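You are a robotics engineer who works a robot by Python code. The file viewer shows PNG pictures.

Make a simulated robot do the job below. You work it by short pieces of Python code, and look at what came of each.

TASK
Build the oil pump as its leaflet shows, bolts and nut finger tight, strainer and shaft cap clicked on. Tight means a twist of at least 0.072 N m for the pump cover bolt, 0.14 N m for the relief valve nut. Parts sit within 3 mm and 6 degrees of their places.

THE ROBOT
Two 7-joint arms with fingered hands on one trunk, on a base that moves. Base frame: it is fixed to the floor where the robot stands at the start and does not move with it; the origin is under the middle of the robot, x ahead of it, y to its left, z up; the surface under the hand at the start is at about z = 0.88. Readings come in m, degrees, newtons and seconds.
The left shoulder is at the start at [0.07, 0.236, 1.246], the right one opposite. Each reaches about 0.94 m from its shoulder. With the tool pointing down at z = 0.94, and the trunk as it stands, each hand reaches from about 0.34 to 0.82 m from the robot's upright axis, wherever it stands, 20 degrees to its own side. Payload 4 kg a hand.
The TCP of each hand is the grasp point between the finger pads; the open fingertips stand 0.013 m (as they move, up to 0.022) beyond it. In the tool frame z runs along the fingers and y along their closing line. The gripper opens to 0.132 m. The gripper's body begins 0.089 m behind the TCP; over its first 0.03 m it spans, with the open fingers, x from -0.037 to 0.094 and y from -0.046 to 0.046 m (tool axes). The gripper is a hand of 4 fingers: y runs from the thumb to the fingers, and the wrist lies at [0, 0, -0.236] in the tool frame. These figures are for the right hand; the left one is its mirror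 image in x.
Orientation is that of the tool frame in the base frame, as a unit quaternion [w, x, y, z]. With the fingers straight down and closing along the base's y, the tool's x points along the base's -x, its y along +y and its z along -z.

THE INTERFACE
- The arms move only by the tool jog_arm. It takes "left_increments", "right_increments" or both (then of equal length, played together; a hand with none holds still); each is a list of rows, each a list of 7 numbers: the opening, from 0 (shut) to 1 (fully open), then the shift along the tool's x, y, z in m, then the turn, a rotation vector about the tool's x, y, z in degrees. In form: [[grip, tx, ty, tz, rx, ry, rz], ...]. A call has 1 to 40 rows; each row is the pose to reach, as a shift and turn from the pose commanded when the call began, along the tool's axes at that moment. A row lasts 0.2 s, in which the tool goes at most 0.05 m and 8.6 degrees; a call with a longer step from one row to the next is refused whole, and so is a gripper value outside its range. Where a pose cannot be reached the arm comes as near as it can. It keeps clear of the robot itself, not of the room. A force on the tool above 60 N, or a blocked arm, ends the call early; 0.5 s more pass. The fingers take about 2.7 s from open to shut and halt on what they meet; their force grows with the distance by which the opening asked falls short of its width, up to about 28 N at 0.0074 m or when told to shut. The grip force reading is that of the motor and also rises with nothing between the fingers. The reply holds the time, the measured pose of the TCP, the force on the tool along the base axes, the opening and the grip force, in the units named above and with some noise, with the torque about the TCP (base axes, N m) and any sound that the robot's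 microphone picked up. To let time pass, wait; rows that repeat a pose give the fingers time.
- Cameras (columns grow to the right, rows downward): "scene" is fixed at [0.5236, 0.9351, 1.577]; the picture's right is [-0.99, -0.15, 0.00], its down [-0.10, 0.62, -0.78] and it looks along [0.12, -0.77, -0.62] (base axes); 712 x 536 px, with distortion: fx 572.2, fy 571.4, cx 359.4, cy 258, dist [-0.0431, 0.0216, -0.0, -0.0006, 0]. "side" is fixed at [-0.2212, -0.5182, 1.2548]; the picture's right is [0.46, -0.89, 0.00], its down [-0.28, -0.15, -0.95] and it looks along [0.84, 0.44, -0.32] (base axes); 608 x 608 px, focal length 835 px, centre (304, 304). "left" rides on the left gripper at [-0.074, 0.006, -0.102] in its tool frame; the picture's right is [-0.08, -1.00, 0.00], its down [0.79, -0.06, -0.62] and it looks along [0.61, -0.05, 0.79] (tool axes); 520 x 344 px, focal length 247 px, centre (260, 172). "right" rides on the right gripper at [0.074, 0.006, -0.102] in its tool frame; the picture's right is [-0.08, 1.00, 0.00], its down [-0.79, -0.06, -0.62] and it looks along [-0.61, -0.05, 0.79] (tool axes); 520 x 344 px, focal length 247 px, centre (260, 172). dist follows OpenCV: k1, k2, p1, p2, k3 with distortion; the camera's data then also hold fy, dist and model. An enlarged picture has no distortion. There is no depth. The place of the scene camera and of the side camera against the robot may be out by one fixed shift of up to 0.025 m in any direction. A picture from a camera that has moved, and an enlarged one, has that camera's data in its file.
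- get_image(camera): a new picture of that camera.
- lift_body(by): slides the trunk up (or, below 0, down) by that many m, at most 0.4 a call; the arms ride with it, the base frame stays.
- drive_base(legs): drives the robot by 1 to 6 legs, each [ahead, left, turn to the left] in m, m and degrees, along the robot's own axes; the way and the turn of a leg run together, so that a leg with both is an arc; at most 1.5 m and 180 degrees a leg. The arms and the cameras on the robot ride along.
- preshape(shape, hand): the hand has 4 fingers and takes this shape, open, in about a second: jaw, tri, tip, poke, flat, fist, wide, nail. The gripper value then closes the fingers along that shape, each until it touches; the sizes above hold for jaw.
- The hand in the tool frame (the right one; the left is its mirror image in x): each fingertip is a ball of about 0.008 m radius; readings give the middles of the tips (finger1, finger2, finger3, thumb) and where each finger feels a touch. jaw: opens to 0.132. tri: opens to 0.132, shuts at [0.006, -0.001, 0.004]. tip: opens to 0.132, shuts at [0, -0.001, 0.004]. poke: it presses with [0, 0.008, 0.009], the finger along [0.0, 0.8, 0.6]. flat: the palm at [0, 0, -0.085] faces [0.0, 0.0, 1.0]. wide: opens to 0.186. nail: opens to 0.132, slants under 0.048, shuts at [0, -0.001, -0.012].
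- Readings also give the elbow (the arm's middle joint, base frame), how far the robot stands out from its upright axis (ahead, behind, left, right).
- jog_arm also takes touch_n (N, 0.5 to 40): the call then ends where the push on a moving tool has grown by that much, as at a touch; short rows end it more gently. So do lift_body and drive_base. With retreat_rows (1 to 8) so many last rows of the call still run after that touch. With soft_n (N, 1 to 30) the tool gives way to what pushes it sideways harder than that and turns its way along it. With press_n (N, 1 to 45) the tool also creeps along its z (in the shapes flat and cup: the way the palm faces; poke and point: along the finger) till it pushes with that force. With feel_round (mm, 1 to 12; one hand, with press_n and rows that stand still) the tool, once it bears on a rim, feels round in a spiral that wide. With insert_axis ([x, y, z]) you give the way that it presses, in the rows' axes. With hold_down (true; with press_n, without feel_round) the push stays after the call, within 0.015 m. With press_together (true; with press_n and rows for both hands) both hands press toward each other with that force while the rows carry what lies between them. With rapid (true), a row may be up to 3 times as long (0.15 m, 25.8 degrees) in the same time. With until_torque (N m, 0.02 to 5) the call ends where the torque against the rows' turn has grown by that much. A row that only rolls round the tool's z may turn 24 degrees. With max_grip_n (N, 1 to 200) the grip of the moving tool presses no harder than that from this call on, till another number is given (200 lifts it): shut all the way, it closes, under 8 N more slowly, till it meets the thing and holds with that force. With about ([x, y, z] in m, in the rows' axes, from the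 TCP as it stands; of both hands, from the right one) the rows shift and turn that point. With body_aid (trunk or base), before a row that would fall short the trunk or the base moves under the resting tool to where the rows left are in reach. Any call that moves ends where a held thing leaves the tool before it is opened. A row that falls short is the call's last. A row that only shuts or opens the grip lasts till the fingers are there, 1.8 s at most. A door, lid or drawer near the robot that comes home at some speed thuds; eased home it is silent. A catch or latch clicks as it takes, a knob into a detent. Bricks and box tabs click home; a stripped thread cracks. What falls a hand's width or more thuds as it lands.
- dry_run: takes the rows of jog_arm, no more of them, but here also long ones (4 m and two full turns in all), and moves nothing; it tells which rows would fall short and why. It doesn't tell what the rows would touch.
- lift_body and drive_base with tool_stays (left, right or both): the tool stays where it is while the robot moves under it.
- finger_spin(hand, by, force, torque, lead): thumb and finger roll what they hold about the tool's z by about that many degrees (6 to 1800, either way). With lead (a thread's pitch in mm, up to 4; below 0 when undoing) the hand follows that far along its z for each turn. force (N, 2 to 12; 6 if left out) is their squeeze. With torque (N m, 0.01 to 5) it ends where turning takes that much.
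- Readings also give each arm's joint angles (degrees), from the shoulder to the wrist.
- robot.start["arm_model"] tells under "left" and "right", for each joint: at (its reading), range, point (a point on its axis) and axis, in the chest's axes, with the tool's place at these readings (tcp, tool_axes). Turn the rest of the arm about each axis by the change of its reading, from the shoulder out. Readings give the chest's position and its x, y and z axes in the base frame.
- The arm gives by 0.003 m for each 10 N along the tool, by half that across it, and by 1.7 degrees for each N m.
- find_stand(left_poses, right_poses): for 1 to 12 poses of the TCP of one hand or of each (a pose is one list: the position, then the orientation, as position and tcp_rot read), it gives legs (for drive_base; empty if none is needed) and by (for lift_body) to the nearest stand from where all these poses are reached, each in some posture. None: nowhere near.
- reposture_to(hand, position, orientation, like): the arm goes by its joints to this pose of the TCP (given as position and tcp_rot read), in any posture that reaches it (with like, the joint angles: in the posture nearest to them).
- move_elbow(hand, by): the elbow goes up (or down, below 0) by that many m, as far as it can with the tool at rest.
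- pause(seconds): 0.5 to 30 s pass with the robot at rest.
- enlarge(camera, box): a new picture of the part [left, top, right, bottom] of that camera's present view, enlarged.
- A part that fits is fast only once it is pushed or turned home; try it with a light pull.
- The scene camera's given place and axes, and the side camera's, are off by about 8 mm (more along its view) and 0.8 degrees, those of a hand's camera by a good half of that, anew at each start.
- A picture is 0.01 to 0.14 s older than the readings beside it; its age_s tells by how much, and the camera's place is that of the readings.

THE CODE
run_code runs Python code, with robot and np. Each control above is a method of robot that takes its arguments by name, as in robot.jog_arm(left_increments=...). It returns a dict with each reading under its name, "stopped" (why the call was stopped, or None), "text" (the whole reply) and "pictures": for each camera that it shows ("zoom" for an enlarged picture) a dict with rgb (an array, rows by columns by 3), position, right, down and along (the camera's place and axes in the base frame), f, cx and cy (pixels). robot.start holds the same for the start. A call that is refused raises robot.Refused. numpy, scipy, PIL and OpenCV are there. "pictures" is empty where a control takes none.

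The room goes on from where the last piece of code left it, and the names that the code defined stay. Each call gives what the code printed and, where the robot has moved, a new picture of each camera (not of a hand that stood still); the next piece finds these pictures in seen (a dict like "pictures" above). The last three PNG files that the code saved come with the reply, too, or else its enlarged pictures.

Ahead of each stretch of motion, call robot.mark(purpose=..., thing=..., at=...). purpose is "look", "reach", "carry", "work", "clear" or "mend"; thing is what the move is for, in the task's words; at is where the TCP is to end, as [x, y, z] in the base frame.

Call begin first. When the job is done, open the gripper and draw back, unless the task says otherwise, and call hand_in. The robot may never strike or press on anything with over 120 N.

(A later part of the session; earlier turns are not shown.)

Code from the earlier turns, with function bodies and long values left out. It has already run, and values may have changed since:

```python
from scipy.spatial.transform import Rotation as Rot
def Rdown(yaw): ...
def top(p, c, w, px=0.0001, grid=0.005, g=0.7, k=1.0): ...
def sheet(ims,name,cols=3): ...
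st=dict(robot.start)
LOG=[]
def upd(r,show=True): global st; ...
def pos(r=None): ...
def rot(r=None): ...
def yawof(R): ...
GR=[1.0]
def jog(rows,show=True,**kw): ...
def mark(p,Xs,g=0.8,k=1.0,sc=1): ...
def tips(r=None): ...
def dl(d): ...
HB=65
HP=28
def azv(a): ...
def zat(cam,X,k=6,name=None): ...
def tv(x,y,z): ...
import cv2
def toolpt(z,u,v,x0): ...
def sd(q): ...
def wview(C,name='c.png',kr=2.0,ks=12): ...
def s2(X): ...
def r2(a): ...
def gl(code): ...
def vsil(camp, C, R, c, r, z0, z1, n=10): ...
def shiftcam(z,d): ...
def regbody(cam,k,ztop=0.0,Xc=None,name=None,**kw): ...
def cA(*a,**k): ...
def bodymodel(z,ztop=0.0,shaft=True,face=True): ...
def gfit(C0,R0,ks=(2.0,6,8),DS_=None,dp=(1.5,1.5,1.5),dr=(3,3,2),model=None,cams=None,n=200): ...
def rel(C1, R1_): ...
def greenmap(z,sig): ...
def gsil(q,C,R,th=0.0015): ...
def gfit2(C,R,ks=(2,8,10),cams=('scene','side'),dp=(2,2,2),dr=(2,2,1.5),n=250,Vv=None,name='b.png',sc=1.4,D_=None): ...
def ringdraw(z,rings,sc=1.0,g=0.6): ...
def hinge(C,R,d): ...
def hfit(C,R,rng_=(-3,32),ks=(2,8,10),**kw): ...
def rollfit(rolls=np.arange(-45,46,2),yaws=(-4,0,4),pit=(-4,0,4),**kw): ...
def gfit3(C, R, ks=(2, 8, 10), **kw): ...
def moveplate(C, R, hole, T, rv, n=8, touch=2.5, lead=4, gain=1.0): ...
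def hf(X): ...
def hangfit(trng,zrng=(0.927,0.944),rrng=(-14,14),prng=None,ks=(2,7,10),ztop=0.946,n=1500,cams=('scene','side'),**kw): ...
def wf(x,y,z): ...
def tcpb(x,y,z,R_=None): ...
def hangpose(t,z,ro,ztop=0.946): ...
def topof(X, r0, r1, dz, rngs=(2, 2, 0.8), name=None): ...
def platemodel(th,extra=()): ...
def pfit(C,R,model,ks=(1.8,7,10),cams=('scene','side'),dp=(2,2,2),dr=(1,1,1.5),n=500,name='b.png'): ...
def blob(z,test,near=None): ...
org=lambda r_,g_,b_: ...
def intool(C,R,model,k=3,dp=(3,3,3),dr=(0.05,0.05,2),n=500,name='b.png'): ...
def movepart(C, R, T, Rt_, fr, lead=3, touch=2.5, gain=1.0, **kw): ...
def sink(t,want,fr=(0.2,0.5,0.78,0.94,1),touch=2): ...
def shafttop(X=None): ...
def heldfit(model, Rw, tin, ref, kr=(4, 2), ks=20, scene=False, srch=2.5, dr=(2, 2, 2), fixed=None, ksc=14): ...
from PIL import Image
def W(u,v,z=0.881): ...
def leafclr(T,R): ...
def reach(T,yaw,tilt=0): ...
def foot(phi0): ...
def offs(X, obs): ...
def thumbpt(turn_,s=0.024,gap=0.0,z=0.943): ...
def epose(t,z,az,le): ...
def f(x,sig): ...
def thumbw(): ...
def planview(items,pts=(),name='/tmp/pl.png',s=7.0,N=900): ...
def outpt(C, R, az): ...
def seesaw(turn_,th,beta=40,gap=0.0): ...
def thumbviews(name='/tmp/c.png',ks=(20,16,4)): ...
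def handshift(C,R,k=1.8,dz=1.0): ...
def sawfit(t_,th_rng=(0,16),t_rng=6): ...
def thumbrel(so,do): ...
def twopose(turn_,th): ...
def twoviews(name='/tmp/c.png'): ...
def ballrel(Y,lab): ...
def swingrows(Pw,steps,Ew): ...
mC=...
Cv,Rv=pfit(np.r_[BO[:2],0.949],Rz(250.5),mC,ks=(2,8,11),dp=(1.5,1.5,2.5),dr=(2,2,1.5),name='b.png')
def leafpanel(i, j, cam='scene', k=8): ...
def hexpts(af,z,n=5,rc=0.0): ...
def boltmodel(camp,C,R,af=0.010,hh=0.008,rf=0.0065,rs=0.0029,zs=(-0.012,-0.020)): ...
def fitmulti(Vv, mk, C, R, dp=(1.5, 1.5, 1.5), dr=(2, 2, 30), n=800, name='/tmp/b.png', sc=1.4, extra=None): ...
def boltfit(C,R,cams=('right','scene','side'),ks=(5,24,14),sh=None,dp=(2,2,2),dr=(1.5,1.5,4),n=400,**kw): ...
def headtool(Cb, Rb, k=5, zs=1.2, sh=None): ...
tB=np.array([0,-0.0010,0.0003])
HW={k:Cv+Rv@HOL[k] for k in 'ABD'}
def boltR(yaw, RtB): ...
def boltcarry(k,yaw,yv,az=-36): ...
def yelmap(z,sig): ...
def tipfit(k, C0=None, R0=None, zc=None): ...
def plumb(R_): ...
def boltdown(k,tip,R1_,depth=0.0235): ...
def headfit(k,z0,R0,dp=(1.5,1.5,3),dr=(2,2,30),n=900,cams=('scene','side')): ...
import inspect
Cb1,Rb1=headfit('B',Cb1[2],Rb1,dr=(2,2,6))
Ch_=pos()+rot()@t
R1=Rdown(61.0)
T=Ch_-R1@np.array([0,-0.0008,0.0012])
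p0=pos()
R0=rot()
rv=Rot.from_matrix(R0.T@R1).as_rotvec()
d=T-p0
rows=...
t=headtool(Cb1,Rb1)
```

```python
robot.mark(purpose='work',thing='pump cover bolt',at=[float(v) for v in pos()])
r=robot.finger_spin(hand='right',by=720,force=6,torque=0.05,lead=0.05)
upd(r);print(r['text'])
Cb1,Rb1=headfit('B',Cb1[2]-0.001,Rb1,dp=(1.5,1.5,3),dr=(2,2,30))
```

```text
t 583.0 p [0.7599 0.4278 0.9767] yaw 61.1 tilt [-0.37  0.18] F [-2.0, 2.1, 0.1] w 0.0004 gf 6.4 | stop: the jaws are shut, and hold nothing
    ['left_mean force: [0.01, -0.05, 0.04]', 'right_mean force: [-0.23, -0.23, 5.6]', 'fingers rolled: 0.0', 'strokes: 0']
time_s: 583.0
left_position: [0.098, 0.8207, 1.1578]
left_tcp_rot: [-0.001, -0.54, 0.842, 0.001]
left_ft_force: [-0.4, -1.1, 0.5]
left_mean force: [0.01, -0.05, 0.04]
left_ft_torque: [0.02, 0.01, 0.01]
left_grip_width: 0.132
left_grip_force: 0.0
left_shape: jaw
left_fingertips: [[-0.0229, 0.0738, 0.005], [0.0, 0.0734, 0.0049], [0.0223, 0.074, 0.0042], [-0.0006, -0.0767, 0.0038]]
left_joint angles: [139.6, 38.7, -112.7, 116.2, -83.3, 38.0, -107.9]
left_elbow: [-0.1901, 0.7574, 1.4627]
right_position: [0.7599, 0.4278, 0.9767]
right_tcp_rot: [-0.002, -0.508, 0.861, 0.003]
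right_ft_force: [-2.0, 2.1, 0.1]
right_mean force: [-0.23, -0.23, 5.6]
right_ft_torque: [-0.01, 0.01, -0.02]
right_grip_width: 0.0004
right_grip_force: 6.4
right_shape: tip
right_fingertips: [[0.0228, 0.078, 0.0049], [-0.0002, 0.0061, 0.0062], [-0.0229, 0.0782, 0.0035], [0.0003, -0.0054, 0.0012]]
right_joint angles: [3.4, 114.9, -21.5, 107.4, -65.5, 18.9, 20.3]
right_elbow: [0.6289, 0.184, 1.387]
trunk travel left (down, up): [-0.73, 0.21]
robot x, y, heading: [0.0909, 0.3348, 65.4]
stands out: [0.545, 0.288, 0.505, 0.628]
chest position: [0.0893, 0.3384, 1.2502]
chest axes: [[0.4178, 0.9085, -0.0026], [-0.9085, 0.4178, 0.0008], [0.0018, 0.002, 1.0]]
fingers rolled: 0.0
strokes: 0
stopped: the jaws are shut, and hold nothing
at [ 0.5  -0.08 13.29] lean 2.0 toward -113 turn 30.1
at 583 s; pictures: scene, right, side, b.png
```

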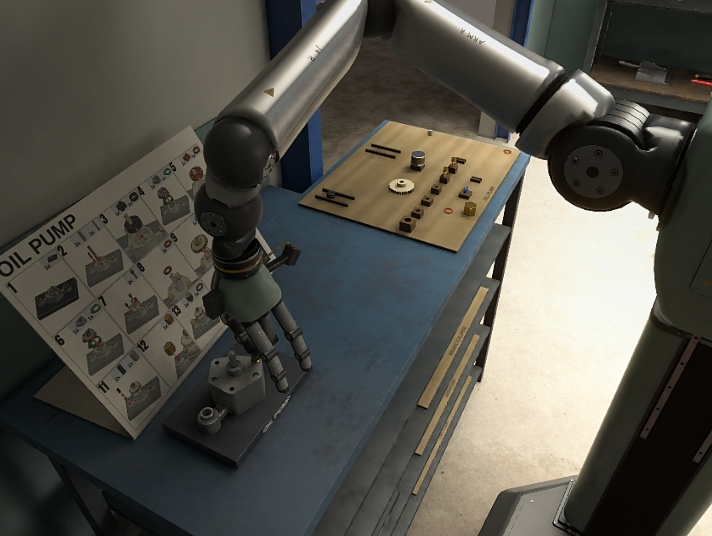

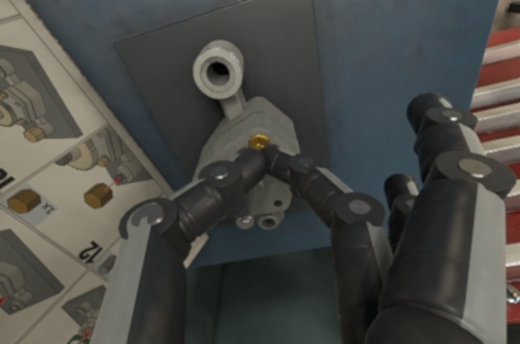

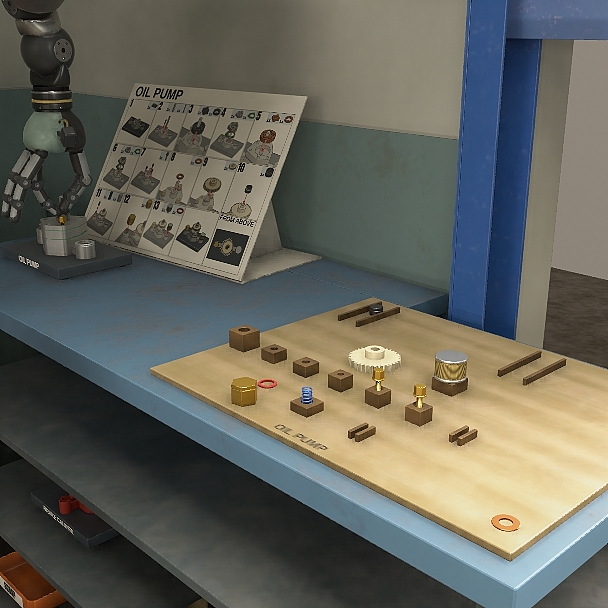

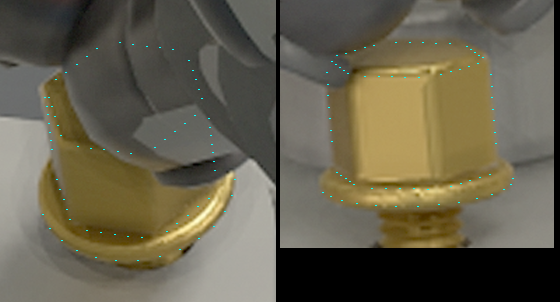

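```python
for e in LOG[-16:]:
    print(e['time_s'],np.round(e['right_position'],4),e['right_ft_force'],e.get('right_mean force'),e['right_grip_width'],e['right_grip_force'],np.array(e['right_fingertips'])[[1,3]].round(4).tolist(),e.get('right_touch'),e['stopped'])
```

```text
554.6 [0.7832 0.4499 0.9827] [0.2, 1.0, -0.8] None 0.0091 0.0 [[0.0001, 0.0119, -0.0113], [-0.0004, -0.0137, -0.0128]] None stopped in row 9 (right hand): the held thing left the tool; the commanded pose is now the measured one
556.9 [0.7452 0.2358 0.9983] [-0.3, -1.0, -0.4] None 0.0289 0.1 [[-0.0005, 0.023, -0.0111], [0.0, -0.0244, -0.0122]] None None
559.5 [ 0.5435 -0.1494  0.9993] [-0.3, -0.3, 0.0] None 0.0289 0.1 [[-0.0005, 0.023, -0.0111], [0.0, -0.0244, -0.0122]] None None
560.4 [ 0.5435 -0.149   0.9995] [-0.3, 0.5, 0.0] None 0.1299 0.0 [[-0.0001, 0.0708, 0.0056], [0.0, -0.0718, 0.0056]] None None
562.6 [ 0.5256 -0.1676  0.9354] [-0.1, 0.1, 0.1] None 0.0301 0.0 [[-0.0005, 0.02, 0.0051], [0.0003, -0.0275, 0.0043]] None None
564.1 [ 0.5283 -0.1658  0.9266] [-0.4, -0.3, -0.6] None 0.0233 0.1 [[0.0001, 0.0192, 0.0047], [0.0001, -0.0216, 0.0026]] None None
566.0 [ 0.5276 -0.1659  0.9268] [-0.1, 0.8, 0.9] [-0.16, 0.34, -0.16] 0.006 4.9 [[-0.0011, 0.0098, 0.0049], [-0.0001, -0.0141, 0.0024]] [None, [0.0003, 0.0044, 0.0058], None, [-0.0001, -0.0056, 0.0039]] None
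567.9 [ 0.5274 -0.1663  0.9586] [-0.1, -0.5, 0.0] None 0.0056 4.7 [[-0.0011, 0.0098, 0.0049], [-0.0001, -0.014, 0.0042]] [None, [0.0, 0.0038, 0.0048], None, [0.0, -0.0055, 0.0042]] None
570.1 [ 0.6279 -0.0564  1.0013] [0.1, 0.1, -0.4] None 0.0055 5.3 [[-0.0011, 0.0098, 0.0049], [-0.0001, -0.014, 0.0042]] [None, [0.0002, 0.004, 0.0047], None, [-0.0001, -0.0061, 0.0042]] None
572.1 [0.7536 0.3606 1.0013] [0.3, -0.7, -0.4] None 0.0055 5.0 [[-0.0011, 0.0098, 0.0049], [-0.0001, -0.014, 0.0042]] [None, [-0.0002, 0.0042, 0.0047], None, [0.0004, -0.0067, 0.0037]] None
574.0 [0.761  0.428  0.9907] [-0.8, 0.1, 0.3] None 0.0054 5.6 [[-0.0001, 0.009, 0.0046], [-0.0001, -0.014, 0.0042]] [None, [-0.0006, 0.0049, 0.0046], None, [0.0005, -0.0056, 0.0036]] None
575.1 [0.7585 0.4293 0.988 ] [-0.6, -0.2, 0.4] None 0.0054 4.7 [[-0.0001, 0.009, 0.0046], [-0.0001, -0.014, 0.0042]] [None, [-0.0005, 0.0039, 0.0053], None, [-0.0003, -0.0059, 0.0038]] None
577.4 [0.759  0.4297 0.9768] [-0.5, -0.3, 0.8] None 0.0 5.3 [[0.0004, 0.0065, 0.0059], [0.0007, -0.0092, 0.004]] None stopped in row 10 (right hand): the held thing left the tool; the commanded pose is now the measured one
578.3 [0.7587 0.43   0.9765] [0.6, 1.2, 0.5] None 0.0175 0.0 [[0.0003, 0.0164, 0.005], [0.0, -0.0186, 0.0037]] None stopped in row 1 (right hand): the force on the tool changed by as much as was asked; the commanded pose now lies on the row's line, as far along as the tool got
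579.7 [0.7604 0.4297 0.9638] [-0.1, -0.6, 0.2] None 0.0193 0.0 [[-0.0004, 0.0185, 0.0051], [0.0, -0.0186, 0.0037]] None None
583.0 [0.7599 0.4278 0.9767] [-2.0, 2.1, 0.1] [-0.23, -0.23, 5.6] 0.0004 6.4 [[-0.0002, 0.0061, 0.0062], [0.0003, -0.0054, 0.0012]] None the jaws are shut, and hold nothing
at 583 s; pictures: none, as the robot has not moved
```

```python
robot.mark(purpose='mend',thing='pump cover bolt',at=[0.760,0.429,0.966])
GR[0]=0.02/0.132
r=jog([[GR[0],0,0,-0.001,0,0,0]]*2)
Cb1[2]=0.9625
t=headtool(Cb1,Rb1)
```

```text
t 583.9 p [0.7609 0.4263 0.9779] yaw 60.9 tilt [-0.41  0.02] F [-0.1, -0.4, 0.3] w 0.0175 gf 0.1 | stop: None
    ["right joints allow a turn about the tool's z of: [150.0, -210.0]"]
head in tool [-0.65  0.7  14.52] shift [ 1.8  0.6 -0.9]
at 584 s; pictures: scene, right, side, b.png
```

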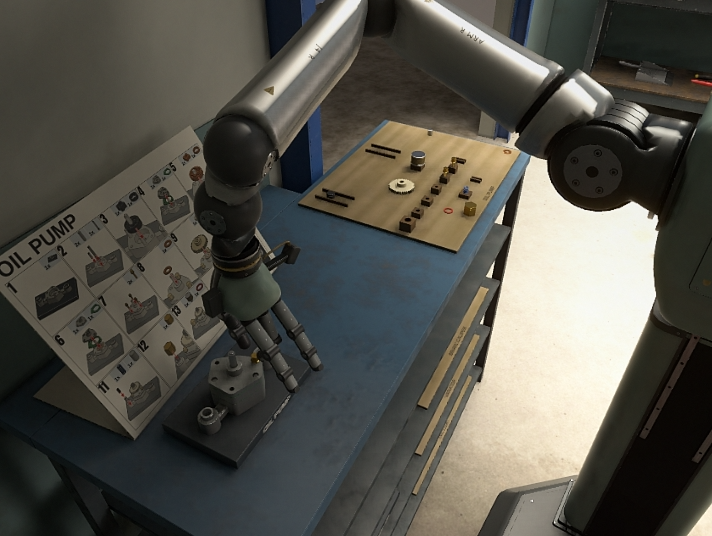

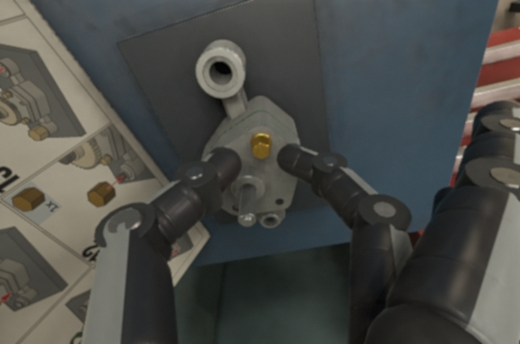

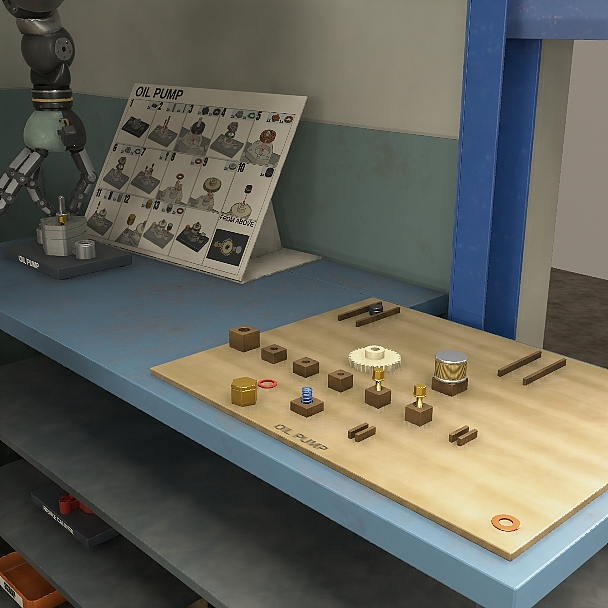

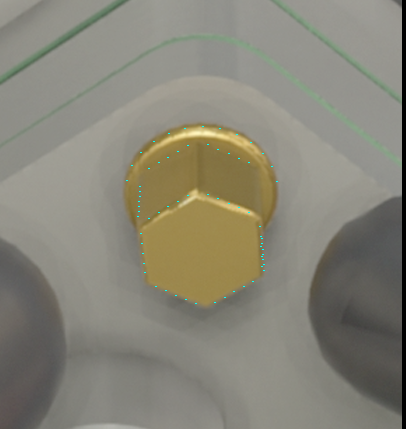

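```python
robot.mark(purpose='reach',thing='pump cover bolt',at=[0.760,0.429,0.966])
r=sink(t,(0,-0.8,2.0))
t=headtool(Cb1,Rb1)
if not r['stopped'] and abs(t[0])<0.0015:
    r=jog([[0,0,0,0,0,0,0]]*2,max_grip_n=6)
    print(st.get('right_touch'),st.get('right_mean force'),st['right_fingertips'])
```

```text
t 585.2 p [0.7589 0.4302 0.9641] yaw 60.9 tilt [-0.41  0.02] F [1.3, 0.1, 0.1] w 0.0181 gf 0.2 | stop: None
    ["right joints allow a turn about the tool's z of: [150.0, -210.0]"]
head in tool [ 1.14 -1.54  0.78] shift [ 2.6 -0.6 -0.8]
t 586.7 p [0.7607 0.4317 0.972 ] yaw 61.1 tilt [-0.02  0.26] F [1.1, -0.6, 13.9] w 0.0007 gf 6.1 | stop: None
    ['left_mean force: [-0.11, 0.1, -0.06]', 'right_mean force: [0.33, -0.52, 7.26]', "right joints allow a turn about the tool's z of: [150.0, -210.0]"]
None [0.33, -0.52, 7.26] [[0.0229, 0.0958, -0.0072], [0.0003, 0.0062, 0.0038], [-0.0227, 0.0914, -0.0016], [-0.0002, -0.0067, 0.0006]]
at 587 s; pictures: scene, right, side, b.png
```

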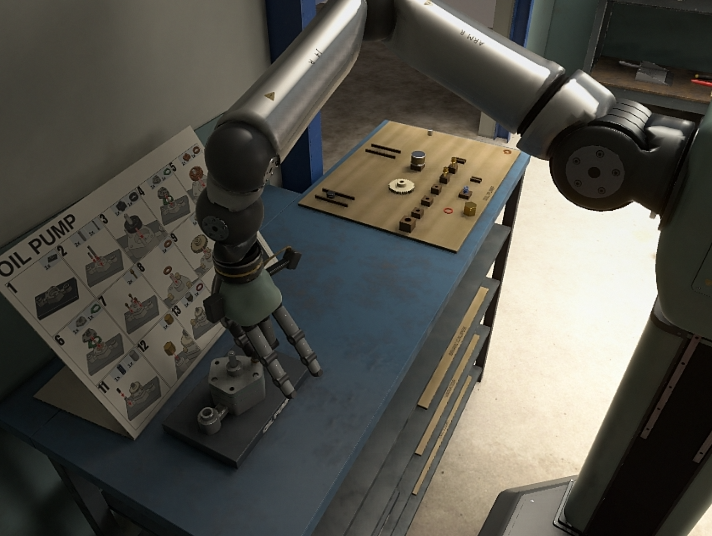

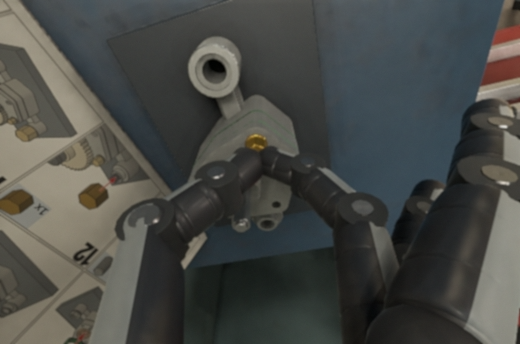

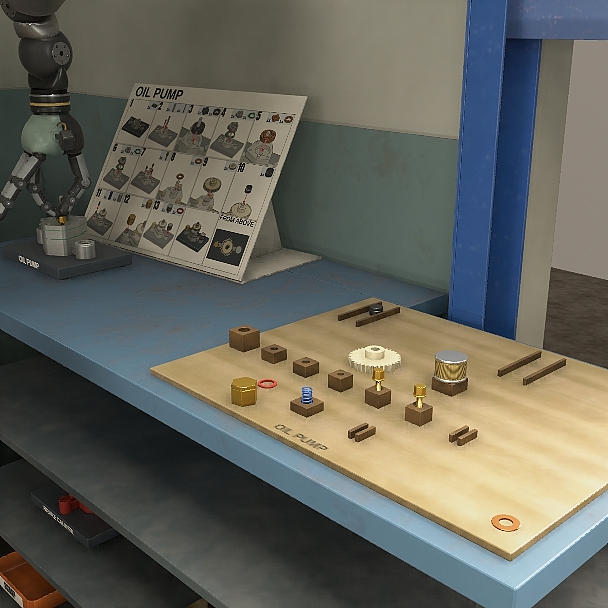

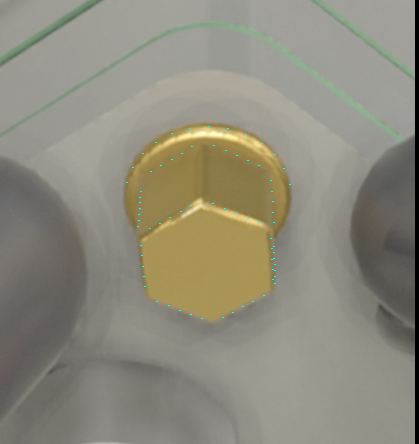

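```python
ims=[]
for c,k in (('side',10),('scene',8),('right',3)):
    z=zat(c,Cb1,k);ims.append(mark(z,[],0.6,sc=1.0))
sheet(ims,'/tmp/a.png',3)
print(st['text'])
```

```text
time_s: 586.7
left_position: [0.0969, 0.8202, 1.1567]
left_tcp_rot: [0.0, -0.54, 0.842, 0.0]
left_ft_force: [-0.4, 0.3, 0.2]
left_mean force: [-0.11, 0.1, -0.06]
left_ft_torque: [0.01, -0.04, -0.01]
left_grip_width: 0.132
left_grip_force: 0.1
left_shape: jaw
left_fingertips: [[-0.0229, 0.0738, 0.005], [0.0, 0.0734, 0.0049], [0.0223, 0.074, 0.0042], [-0.0006, -0.0767, 0.0038]]
left_joint angles: [139.4, 38.6, -112.8, 116.1, -83.2, 37.9, -108.0]
left_elbow: [-0.1908, 0.7579, 1.4604]
right_position: [0.7607, 0.4317, 0.972]
right_tcp_rot: [0.001, -0.508, 0.861, 0.002]
right_ft_force: [1.1, -0.6, 13.9]
right_mean force: [0.33, -0.52, 7.26]
right_ft_torque: [-0.01, 0.06, 0.01]
right_grip_width: 0.0007
right_grip_force: 6.1
right_shape: tip
right_fingertips: [[0.0229, 0.0958, -0.0072], [0.0003, 0.0062, 0.0038], [-0.0227, 0.0914, -0.0016], [-0.0002, -0.0067, 0.0006]]
right_joint angles: [2.2, 114.2, -20.6, 107.2, -65.2, 17.9, 20.5]
right_elbow: [0.6331, 0.1889, 1.3839]
right joints allow a turn about the tool's z of: [150.0, -210.0]
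trunk travel left (down, up): [-0.73, 0.21]
robot x, y, heading: [0.091, 0.3348, 65.4]
stands out: [0.545, 0.288, 0.507, 0.628]
chest position: [0.0875, 0.3375, 1.2513]
chest axes: [[0.4179, 0.9085, -0.0015], [-0.9085, 0.4179, -0.0004], [0.0002, 0.0016, 1.0]]
at 587 s; pictures: none, as the robot has not moved
```

View /tmp/a.png

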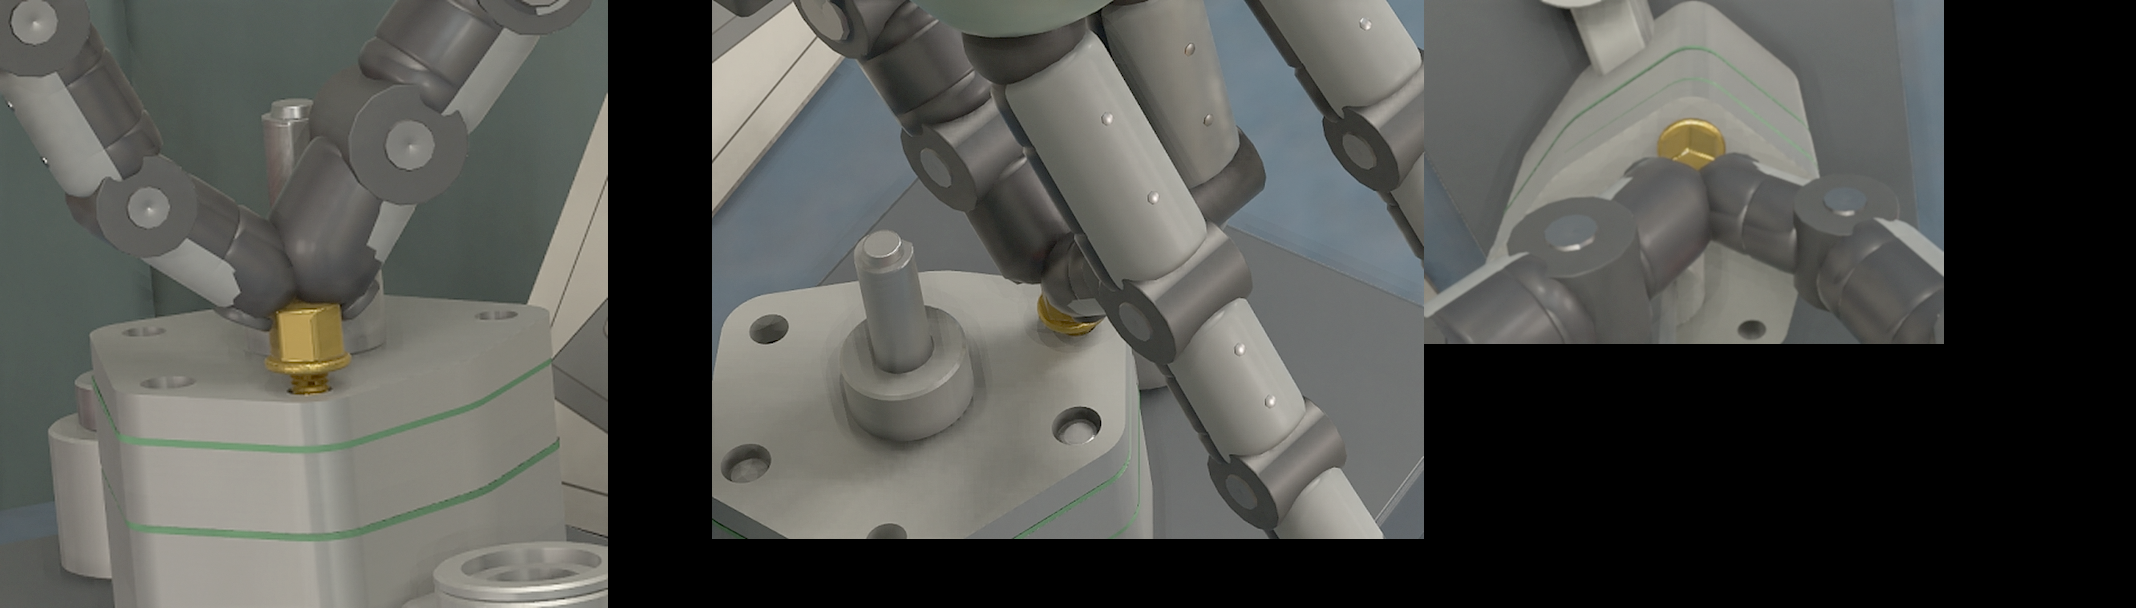

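```python
print([i.shape for i in ims]);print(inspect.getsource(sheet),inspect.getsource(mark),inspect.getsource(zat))
sheet([cv2.resize(i,None,fx=0.9,fy=0.9) for i in ims],'/tmp/a.png',3)
```

```text
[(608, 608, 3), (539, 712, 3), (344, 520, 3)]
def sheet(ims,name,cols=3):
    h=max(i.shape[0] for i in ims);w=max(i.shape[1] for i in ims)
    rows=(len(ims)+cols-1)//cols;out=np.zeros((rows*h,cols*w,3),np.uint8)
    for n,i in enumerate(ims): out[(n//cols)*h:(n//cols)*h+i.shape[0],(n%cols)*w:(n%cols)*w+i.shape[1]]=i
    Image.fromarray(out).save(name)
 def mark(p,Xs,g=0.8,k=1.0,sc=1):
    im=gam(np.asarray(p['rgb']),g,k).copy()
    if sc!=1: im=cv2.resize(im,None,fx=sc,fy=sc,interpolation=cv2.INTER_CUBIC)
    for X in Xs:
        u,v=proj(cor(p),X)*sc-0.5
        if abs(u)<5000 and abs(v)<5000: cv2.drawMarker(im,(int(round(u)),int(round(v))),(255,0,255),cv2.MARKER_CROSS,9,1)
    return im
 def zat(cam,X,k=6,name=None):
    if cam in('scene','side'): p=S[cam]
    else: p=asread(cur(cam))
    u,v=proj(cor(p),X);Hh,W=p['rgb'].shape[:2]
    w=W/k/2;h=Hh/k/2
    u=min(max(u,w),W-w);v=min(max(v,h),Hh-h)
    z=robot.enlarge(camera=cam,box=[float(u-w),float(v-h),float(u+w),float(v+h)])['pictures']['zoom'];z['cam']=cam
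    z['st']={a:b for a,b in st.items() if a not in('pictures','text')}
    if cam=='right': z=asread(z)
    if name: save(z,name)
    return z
at 587 s; pictures: a.png
```

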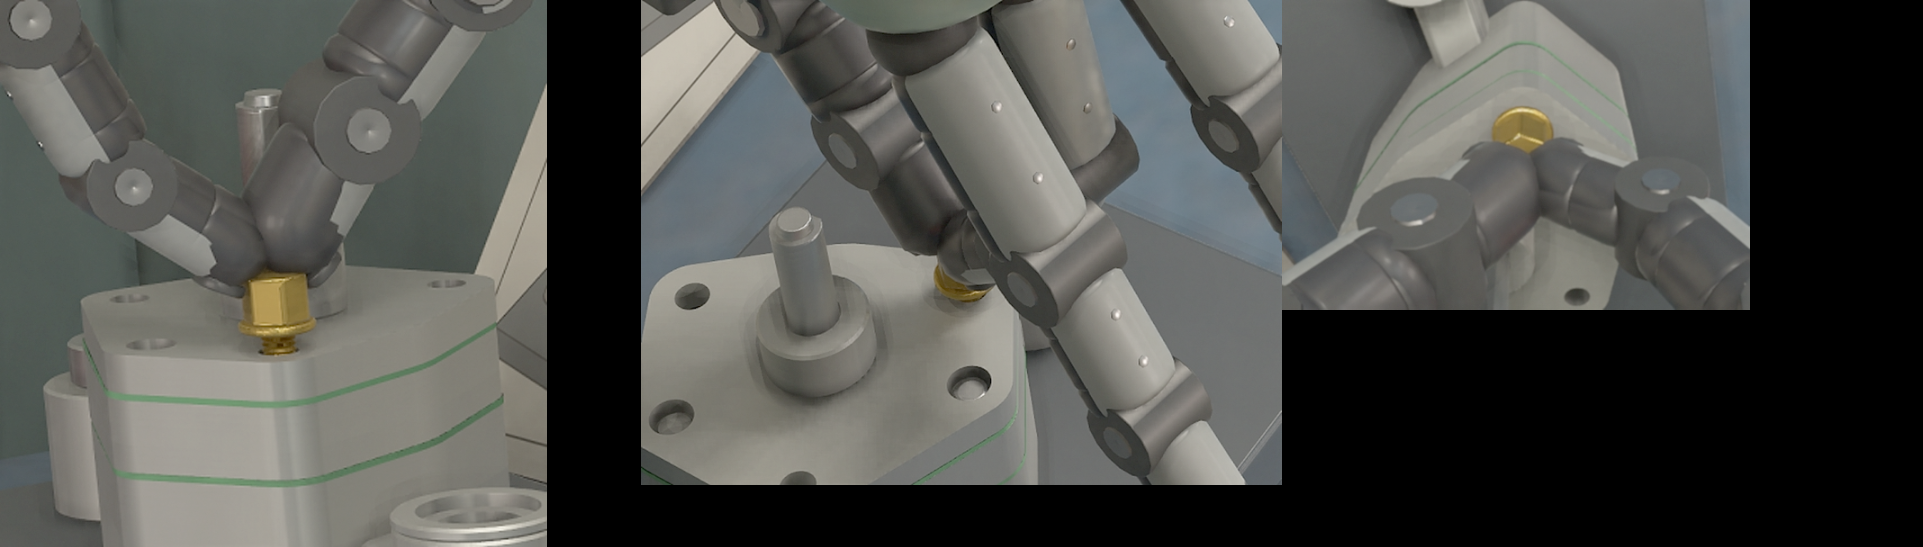

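```python
print(tB)
robot.mark(purpose='mend',thing='pump cover bolt',at=[0.760,0.429,0.965])
GR[0]=0.017/0.132
r=jog([[GR[0],0,0,0,0,0,0]]*2)
t=headtool(Cb1,Rb1)
```

```text
[ 0.     -0.001   0.0003]
t 589.4 p [0.7618 0.4311 0.9749] yaw 61.1 tilt [-0.02  0.26] F [0.0, -0.6, -0.6] w 0.0171 gf 0.0 | stop: None
    ['left_mean force: [-0.05, -0.11, 0.0]', 'right_mean force: [-0.3, 0.37, 0.47]', "right joints allow a turn about the tool's z of: [150.0, -210.0]"]
head in tool [ 3.38  0.25 11.96] shift [ 2.3 -0.5 -0.4]
at 589 s; pictures: scene, right, side, b.png
```

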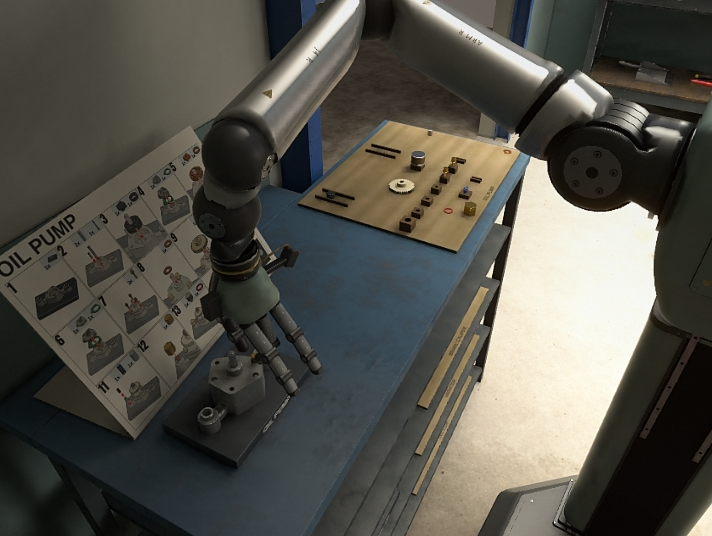

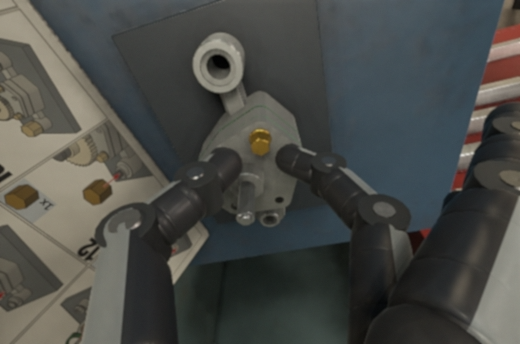

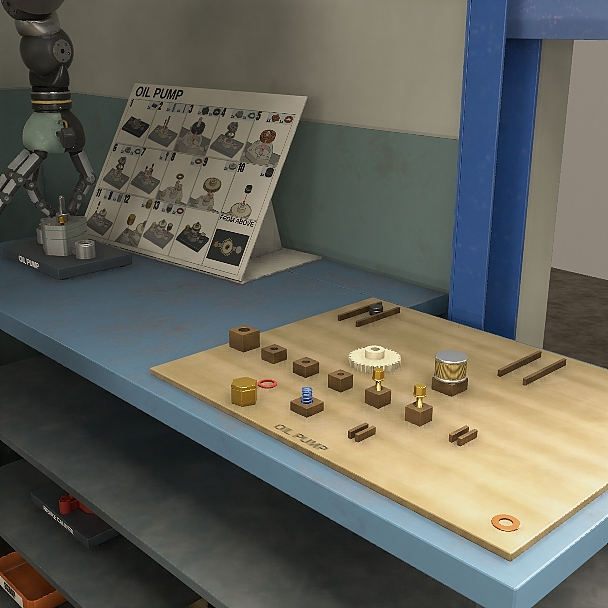

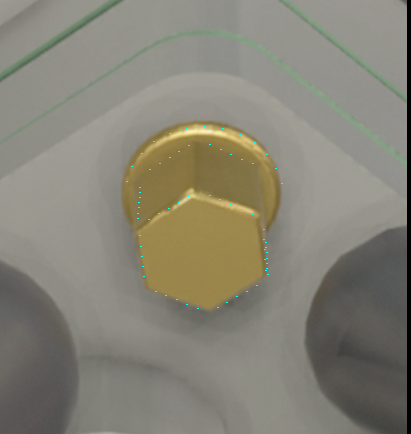

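```python
r=sink(t,(0,-0.9,2.6))
t=headtool(Cb1,Rb1)
z=zat('side',Cb1-[0,0,0.005],14);Image.fromarray(mark(z,[],0.6,sc=1.3)).save('/tmp/a.png')
```

```text
t 590.8 p [0.7585 0.4249 0.9576] yaw 60.9 tilt [ 0.06 -0.1 ] F [0.2, -2.6, 3.5] w 0.0188 gf 0.0 | stop: None
    ["right joints allow a turn about the tool's z of: [150.0, -210.0]"]
head in tool [-4.77 -1.16 -5.26] shift [ 0.5 -0.7 -0.4]
at 591 s; pictures: scene, right, side, b.png, a.png
```

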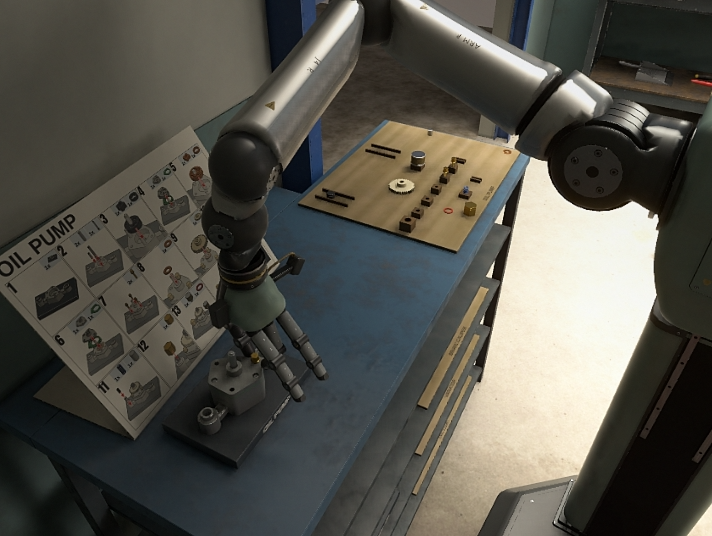

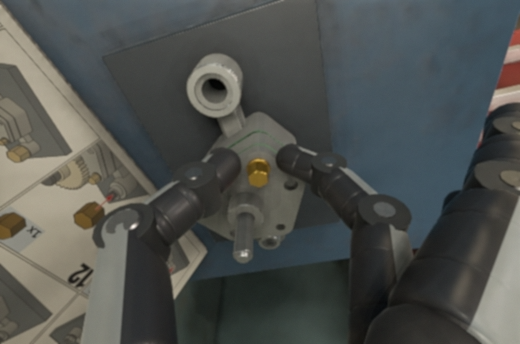

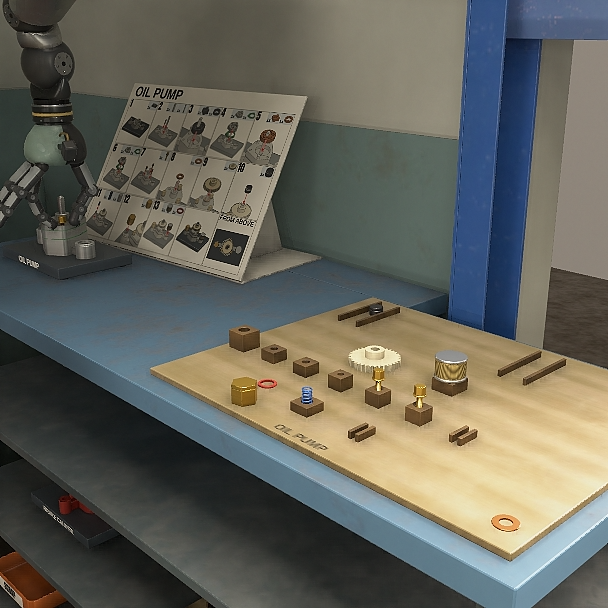

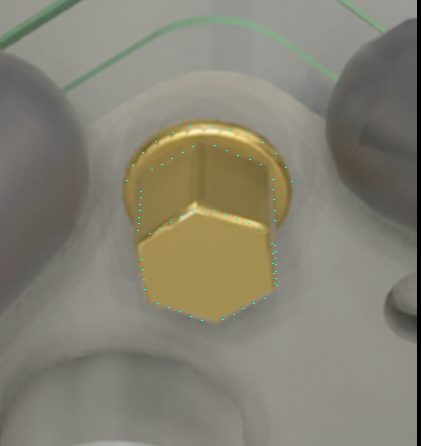

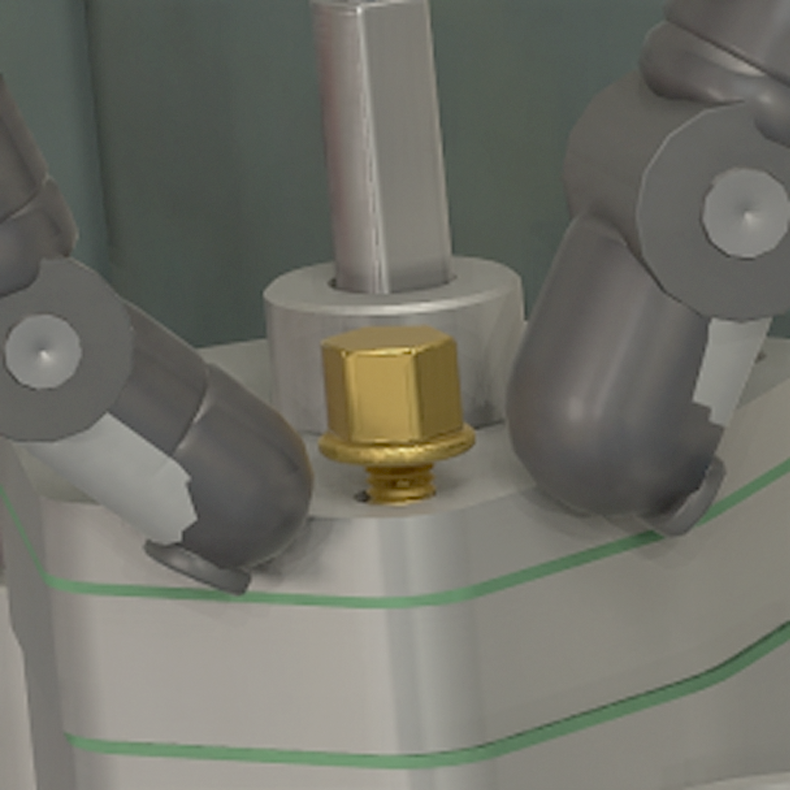

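```python
g=GR[0]
r=jog([[g,0,0,-0.004,0,0,0],[g,-0.003,0,-0.0075,0,0,0],[g,-0.0043,0.0,-0.0085,0,0,0]])
t=headtool(Cb1,Rb1)
z=zat('side',Cb1-[0,0,0.005],14);Image.fromarray(mark(z,[],0.6,sc=1.3)).save('/tmp/a.png')
```

```text
t 592.1 p [0.7606 0.4313 0.9644] yaw 61.0 tilt [-0.21  0.14] F [0.6, 0.8, 0.5] w 0.0179 gf 0.1 | stop: None
    ["right joints allow a turn about the tool's z of: [150.0, -210.0]"]
head in tool [ 1.21 -1.98  1.29] shift [ 0.5 -1.5 -0.6]
at 592 s; pictures: scene, right, side, b.png, a.png
```

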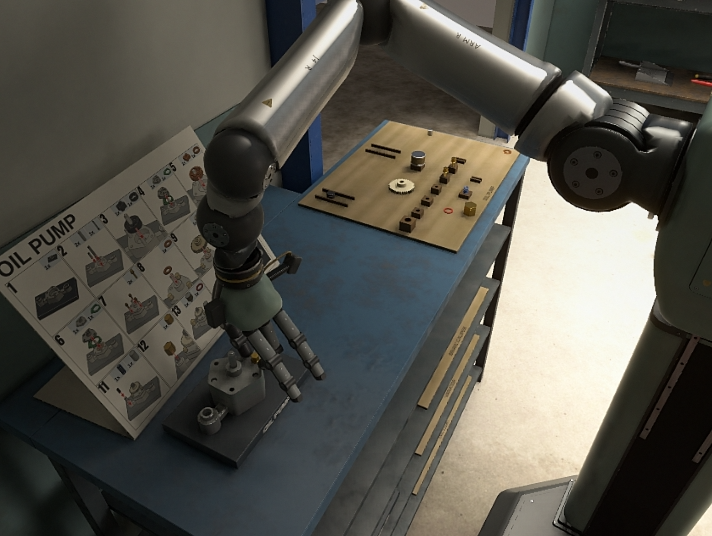

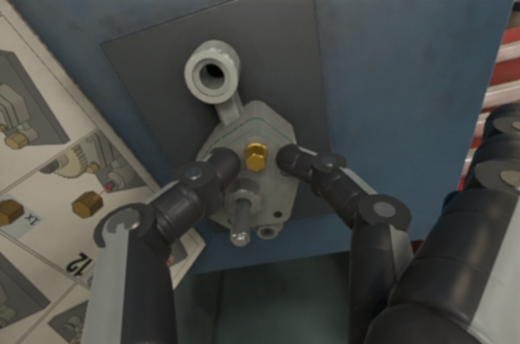

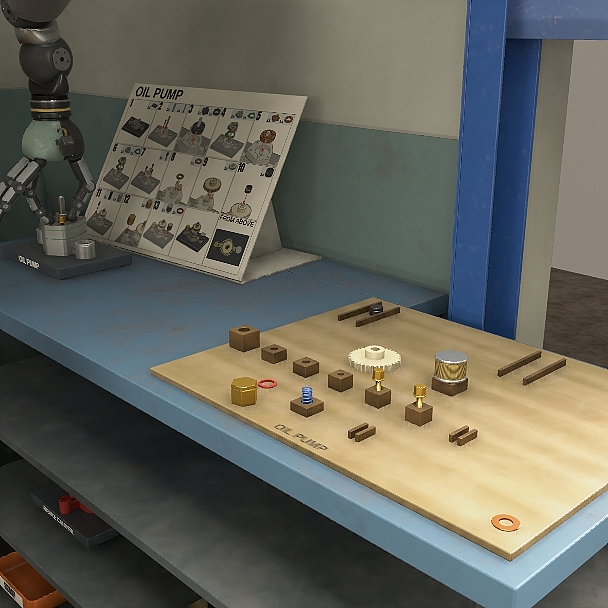

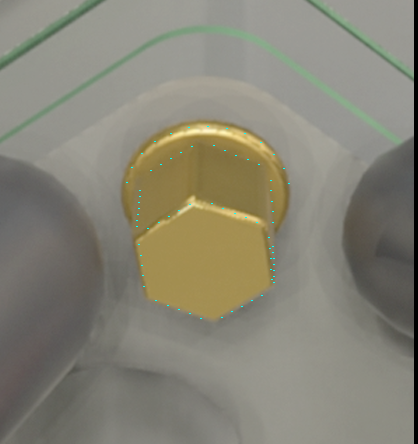

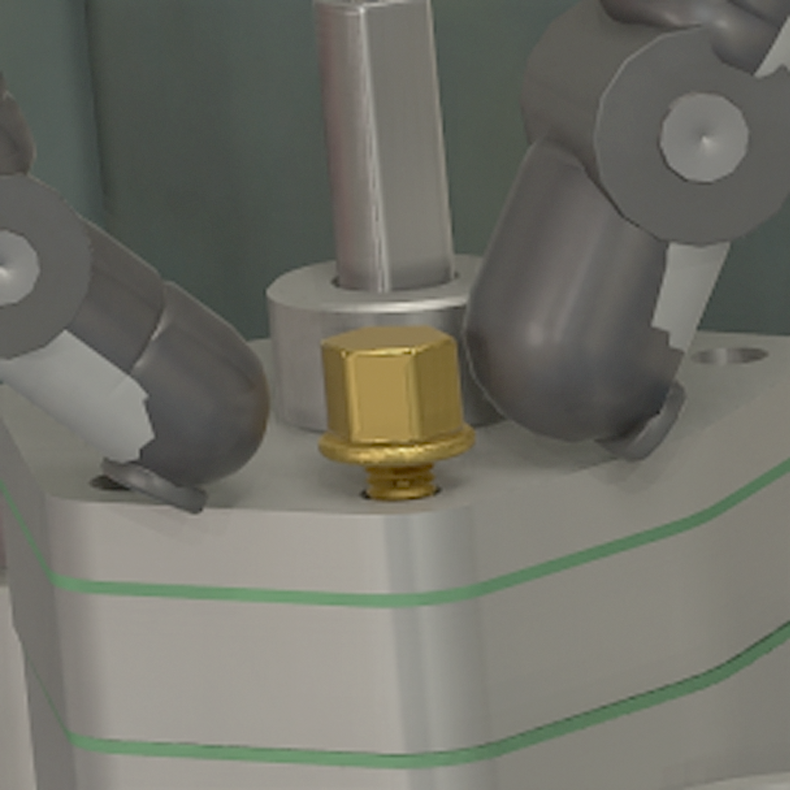

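```python
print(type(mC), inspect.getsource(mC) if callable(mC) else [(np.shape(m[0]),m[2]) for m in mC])
print(Cv,Rv.round(3))
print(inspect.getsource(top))
```

```text
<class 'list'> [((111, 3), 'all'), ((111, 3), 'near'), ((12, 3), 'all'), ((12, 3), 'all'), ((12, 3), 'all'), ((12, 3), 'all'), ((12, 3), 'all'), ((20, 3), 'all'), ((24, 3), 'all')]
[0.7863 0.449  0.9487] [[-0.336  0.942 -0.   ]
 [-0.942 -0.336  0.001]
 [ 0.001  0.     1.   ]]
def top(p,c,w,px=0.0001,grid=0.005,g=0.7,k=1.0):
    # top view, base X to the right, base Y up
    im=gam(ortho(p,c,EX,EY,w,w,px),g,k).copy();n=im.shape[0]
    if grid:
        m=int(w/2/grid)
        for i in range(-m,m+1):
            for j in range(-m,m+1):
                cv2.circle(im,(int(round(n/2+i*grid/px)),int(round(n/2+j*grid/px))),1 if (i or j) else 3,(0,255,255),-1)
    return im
at 592 s; pictures: none, as the robot has not moved
```

```python
OUT=(mC[0][0]@Rv.T+Cv)[:,:2]
hull=cv2.convexHull((OUT*1e3).astype(np.float32))
def dcov(xy): return -cv2.pointPolygonTest(hull,(float(xy[0]*1e3),float(xy[1]*1e3)),True)
for k in 'ABD':
    sd=np.degrees(np.arctan2(*(Cv-HW[k])[[1,0]]));print(k,'shaft dir',round(sd,1),'dist',np.linalg.norm((Cv-HW[k])[:2]).round(4),'edge',round(dcov(HW[k]),1))
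    for off in (-30,-20,-10,0,10,20,30):
        yaw=sd+off;f=azv(yaw+90);x=azv(yaw)
        df=dcov(HW[k]+f*0.01135);dt=dcov(HW[k]-f*0.01255)
        dn=[dcov(HW[k]+f*0.010+x*s) for s in(-0.003,0,0.003)]
        print('  yaw',round(yaw),'finger out',round(df,1),'h',round(np.sqrt(7.6**2-max(df,0)**2),1),'nail out',np.round(dn,1),'| thumb out',round(dt,1),'h',round(np.sqrt(8.8**2-max(dt,0)**2),1))
```

```text
A shaft dir 160.3 dist 0.032 edge -8.6
  yaw 130 finger out -4.6 h 7.6 nail out [-2.3 -5.1 -7.9] | thumb out 2.2 h 8.5
  yaw 140 finger out -2.9 h 7.6 nail out [-1.  -3.6 -6.1] | thumb out 1.0 h 8.7
  yaw 150 finger out -1.3 h 7.6 nail out [ 0.1 -2.1 -4.4] | thumb out -0.5 h 8.8
  yaw 160 finger out 0.1 h 7.6 nail out [ 1.  -0.9 -2.8] | thumb out -2.3 h 8.8
  yaw 170 finger out 1.2 h 7.5 nail out [ 1.5  0.1 -1.4] | thumb out -4.2 h 8.8
  yaw 180 finger out 2.0 h 7.3 nail out [ 1.8  0.8 -0.2] | thumb out -6.3 h 8.8
  yaw 190 finger out 2.5 h 7.2 nail out [1.9 1.2 0.7] | thumb out -8.5 h 8.8
B shaft dir 40.5 dist 0.0322 edge -8.1
  yaw 11 finger out -9.3 h 7.6 nail out [ -6.2  -9.1 -12.1] | thumb out 3.8 h 7.9
  yaw 21 finger out -7.3 h 7.6 nail out [ -4.4  -7.4 -10.4] | thumb out 3.2 h 8.2
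  yaw 31 finger out -5.3 h 7.6 nail out [-2.8 -5.7 -8.6] | thumb out 2.3 h 8.5
  yaw 41 finger out -3.5 h 7.6 nail out [-1.3 -4.  -6.8] | thumb out 1.0 h 8.7
  yaw 51 finger out -1.8 h 7.6 nail out [-0.1 -2.5 -5. ] | thumb out -0.5 h 8.8
  yaw 61 finger out -0.2 h 7.6 nail out [ 0.9 -1.2 -3.3] | thumb out -2.3 h 8.8
  yaw 71 finger out 1.0 h 7.5 nail out [ 1.7 -0.1 -1.8] | thumb out -4.3 h 8.8
D shaft dir -79.3 dist 0.032 edge -8.2
  yaw -109 finger out -8.2 h 7.6 nail out [ -5.3  -8.3 -11.3] | thumb out 3.4 h 8.1
  yaw -99 finger out -6.3 h 7.6 nail out [-3.6 -6.6 -9.5] | thumb out 2.4 h 8.5
  yaw -89 finger out -4.4 h 7.6 nail out [-2.1 -4.9 -7.7] | thumb out 1.1 h 8.7
  yaw -79 finger out -2.6 h 7.6 nail out [-0.9 -3.4 -5.9] | thumb out -0.5 h 8.8
  yaw -69 finger out -1.1 h 7.6 nail out [ 0.2 -2.  -4.2] | thumb out -2.3 h 8.8
  yaw -59 finger out 0.2 h 7.6 nail out [ 1.  -0.8 -2.6] | thumb out -4.3 h 8.8
  yaw -49 finger out 1.3 h 7.5 nail out [ 1.4  0.1 -1.3] | thumb out -6.5 h 8.8
at 592 s; pictures: none, as the robot has not moved
```

```python
robot.mark(purpose='reach',thing='pump cover bolt',at=[0.760,0.429,0.962])
g=0.014/0.132
r=jog([[GR[0],0.0005,-0.0005,0,0,0,6],[g,0.001,-0.001,0,0,0,13],[g,0.001,-0.001,0,0,0,18]])
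t=headtool(Cb1,Rb1)
if abs(t[0])<0.0013 and abs(t[1]+0.0009)<0.0015:
    r=jog([[g,0,0,0,0,0,0]]*5+[[0,0,0,0,0,0,0]]*3,press_n=5,max_grip_n=6,hold_down=True)
    print(st.get('right_touch'),st['right_fingertips'])
z=zat('side',Cb1-[0,0,0.005],14);Image.fromarray(mark(z,[],0.6,sc=1.3)).save('/tmp/a.png')
```

```text
t 593.1 p [0.7603 0.4292 0.964 ] yaw 43.0 tilt [-0.45  0.19] F [0.3, 0.0, 0.5] w 0.0142 gf 0.0 | stop: None
    ["right joints allow a turn about the tool's z of: [130.0, -230.0]"]
head in tool [ 0.35 -0.69  0.87] shift [ 1.8 -0.6 -0.6]
t 595.4 p [0.7576 0.4295 0.9629] yaw 43.1 tilt [-0.34  0.24] F [-2.8, 0.8, 6.8] w 0.0075 gf 6.0 | stop: None
    ['left_mean force: [0.01, 0.04, 0.06]', 'right_mean force: [-1.65, 0.32, 4.83]', 'right_still pressing with: 5', "right joints allow a turn about the tool's z of: [130.0, -230.0]"]
None [[0.0231, 0.1027, -0.0117], [-0.0001, 0.0084, 0.0052], [-0.0228, 0.1024, -0.0129], [0.0003, -0.0162, 0.0031]]
at 595 s; pictures: scene, right, side, b.png, a.png
```

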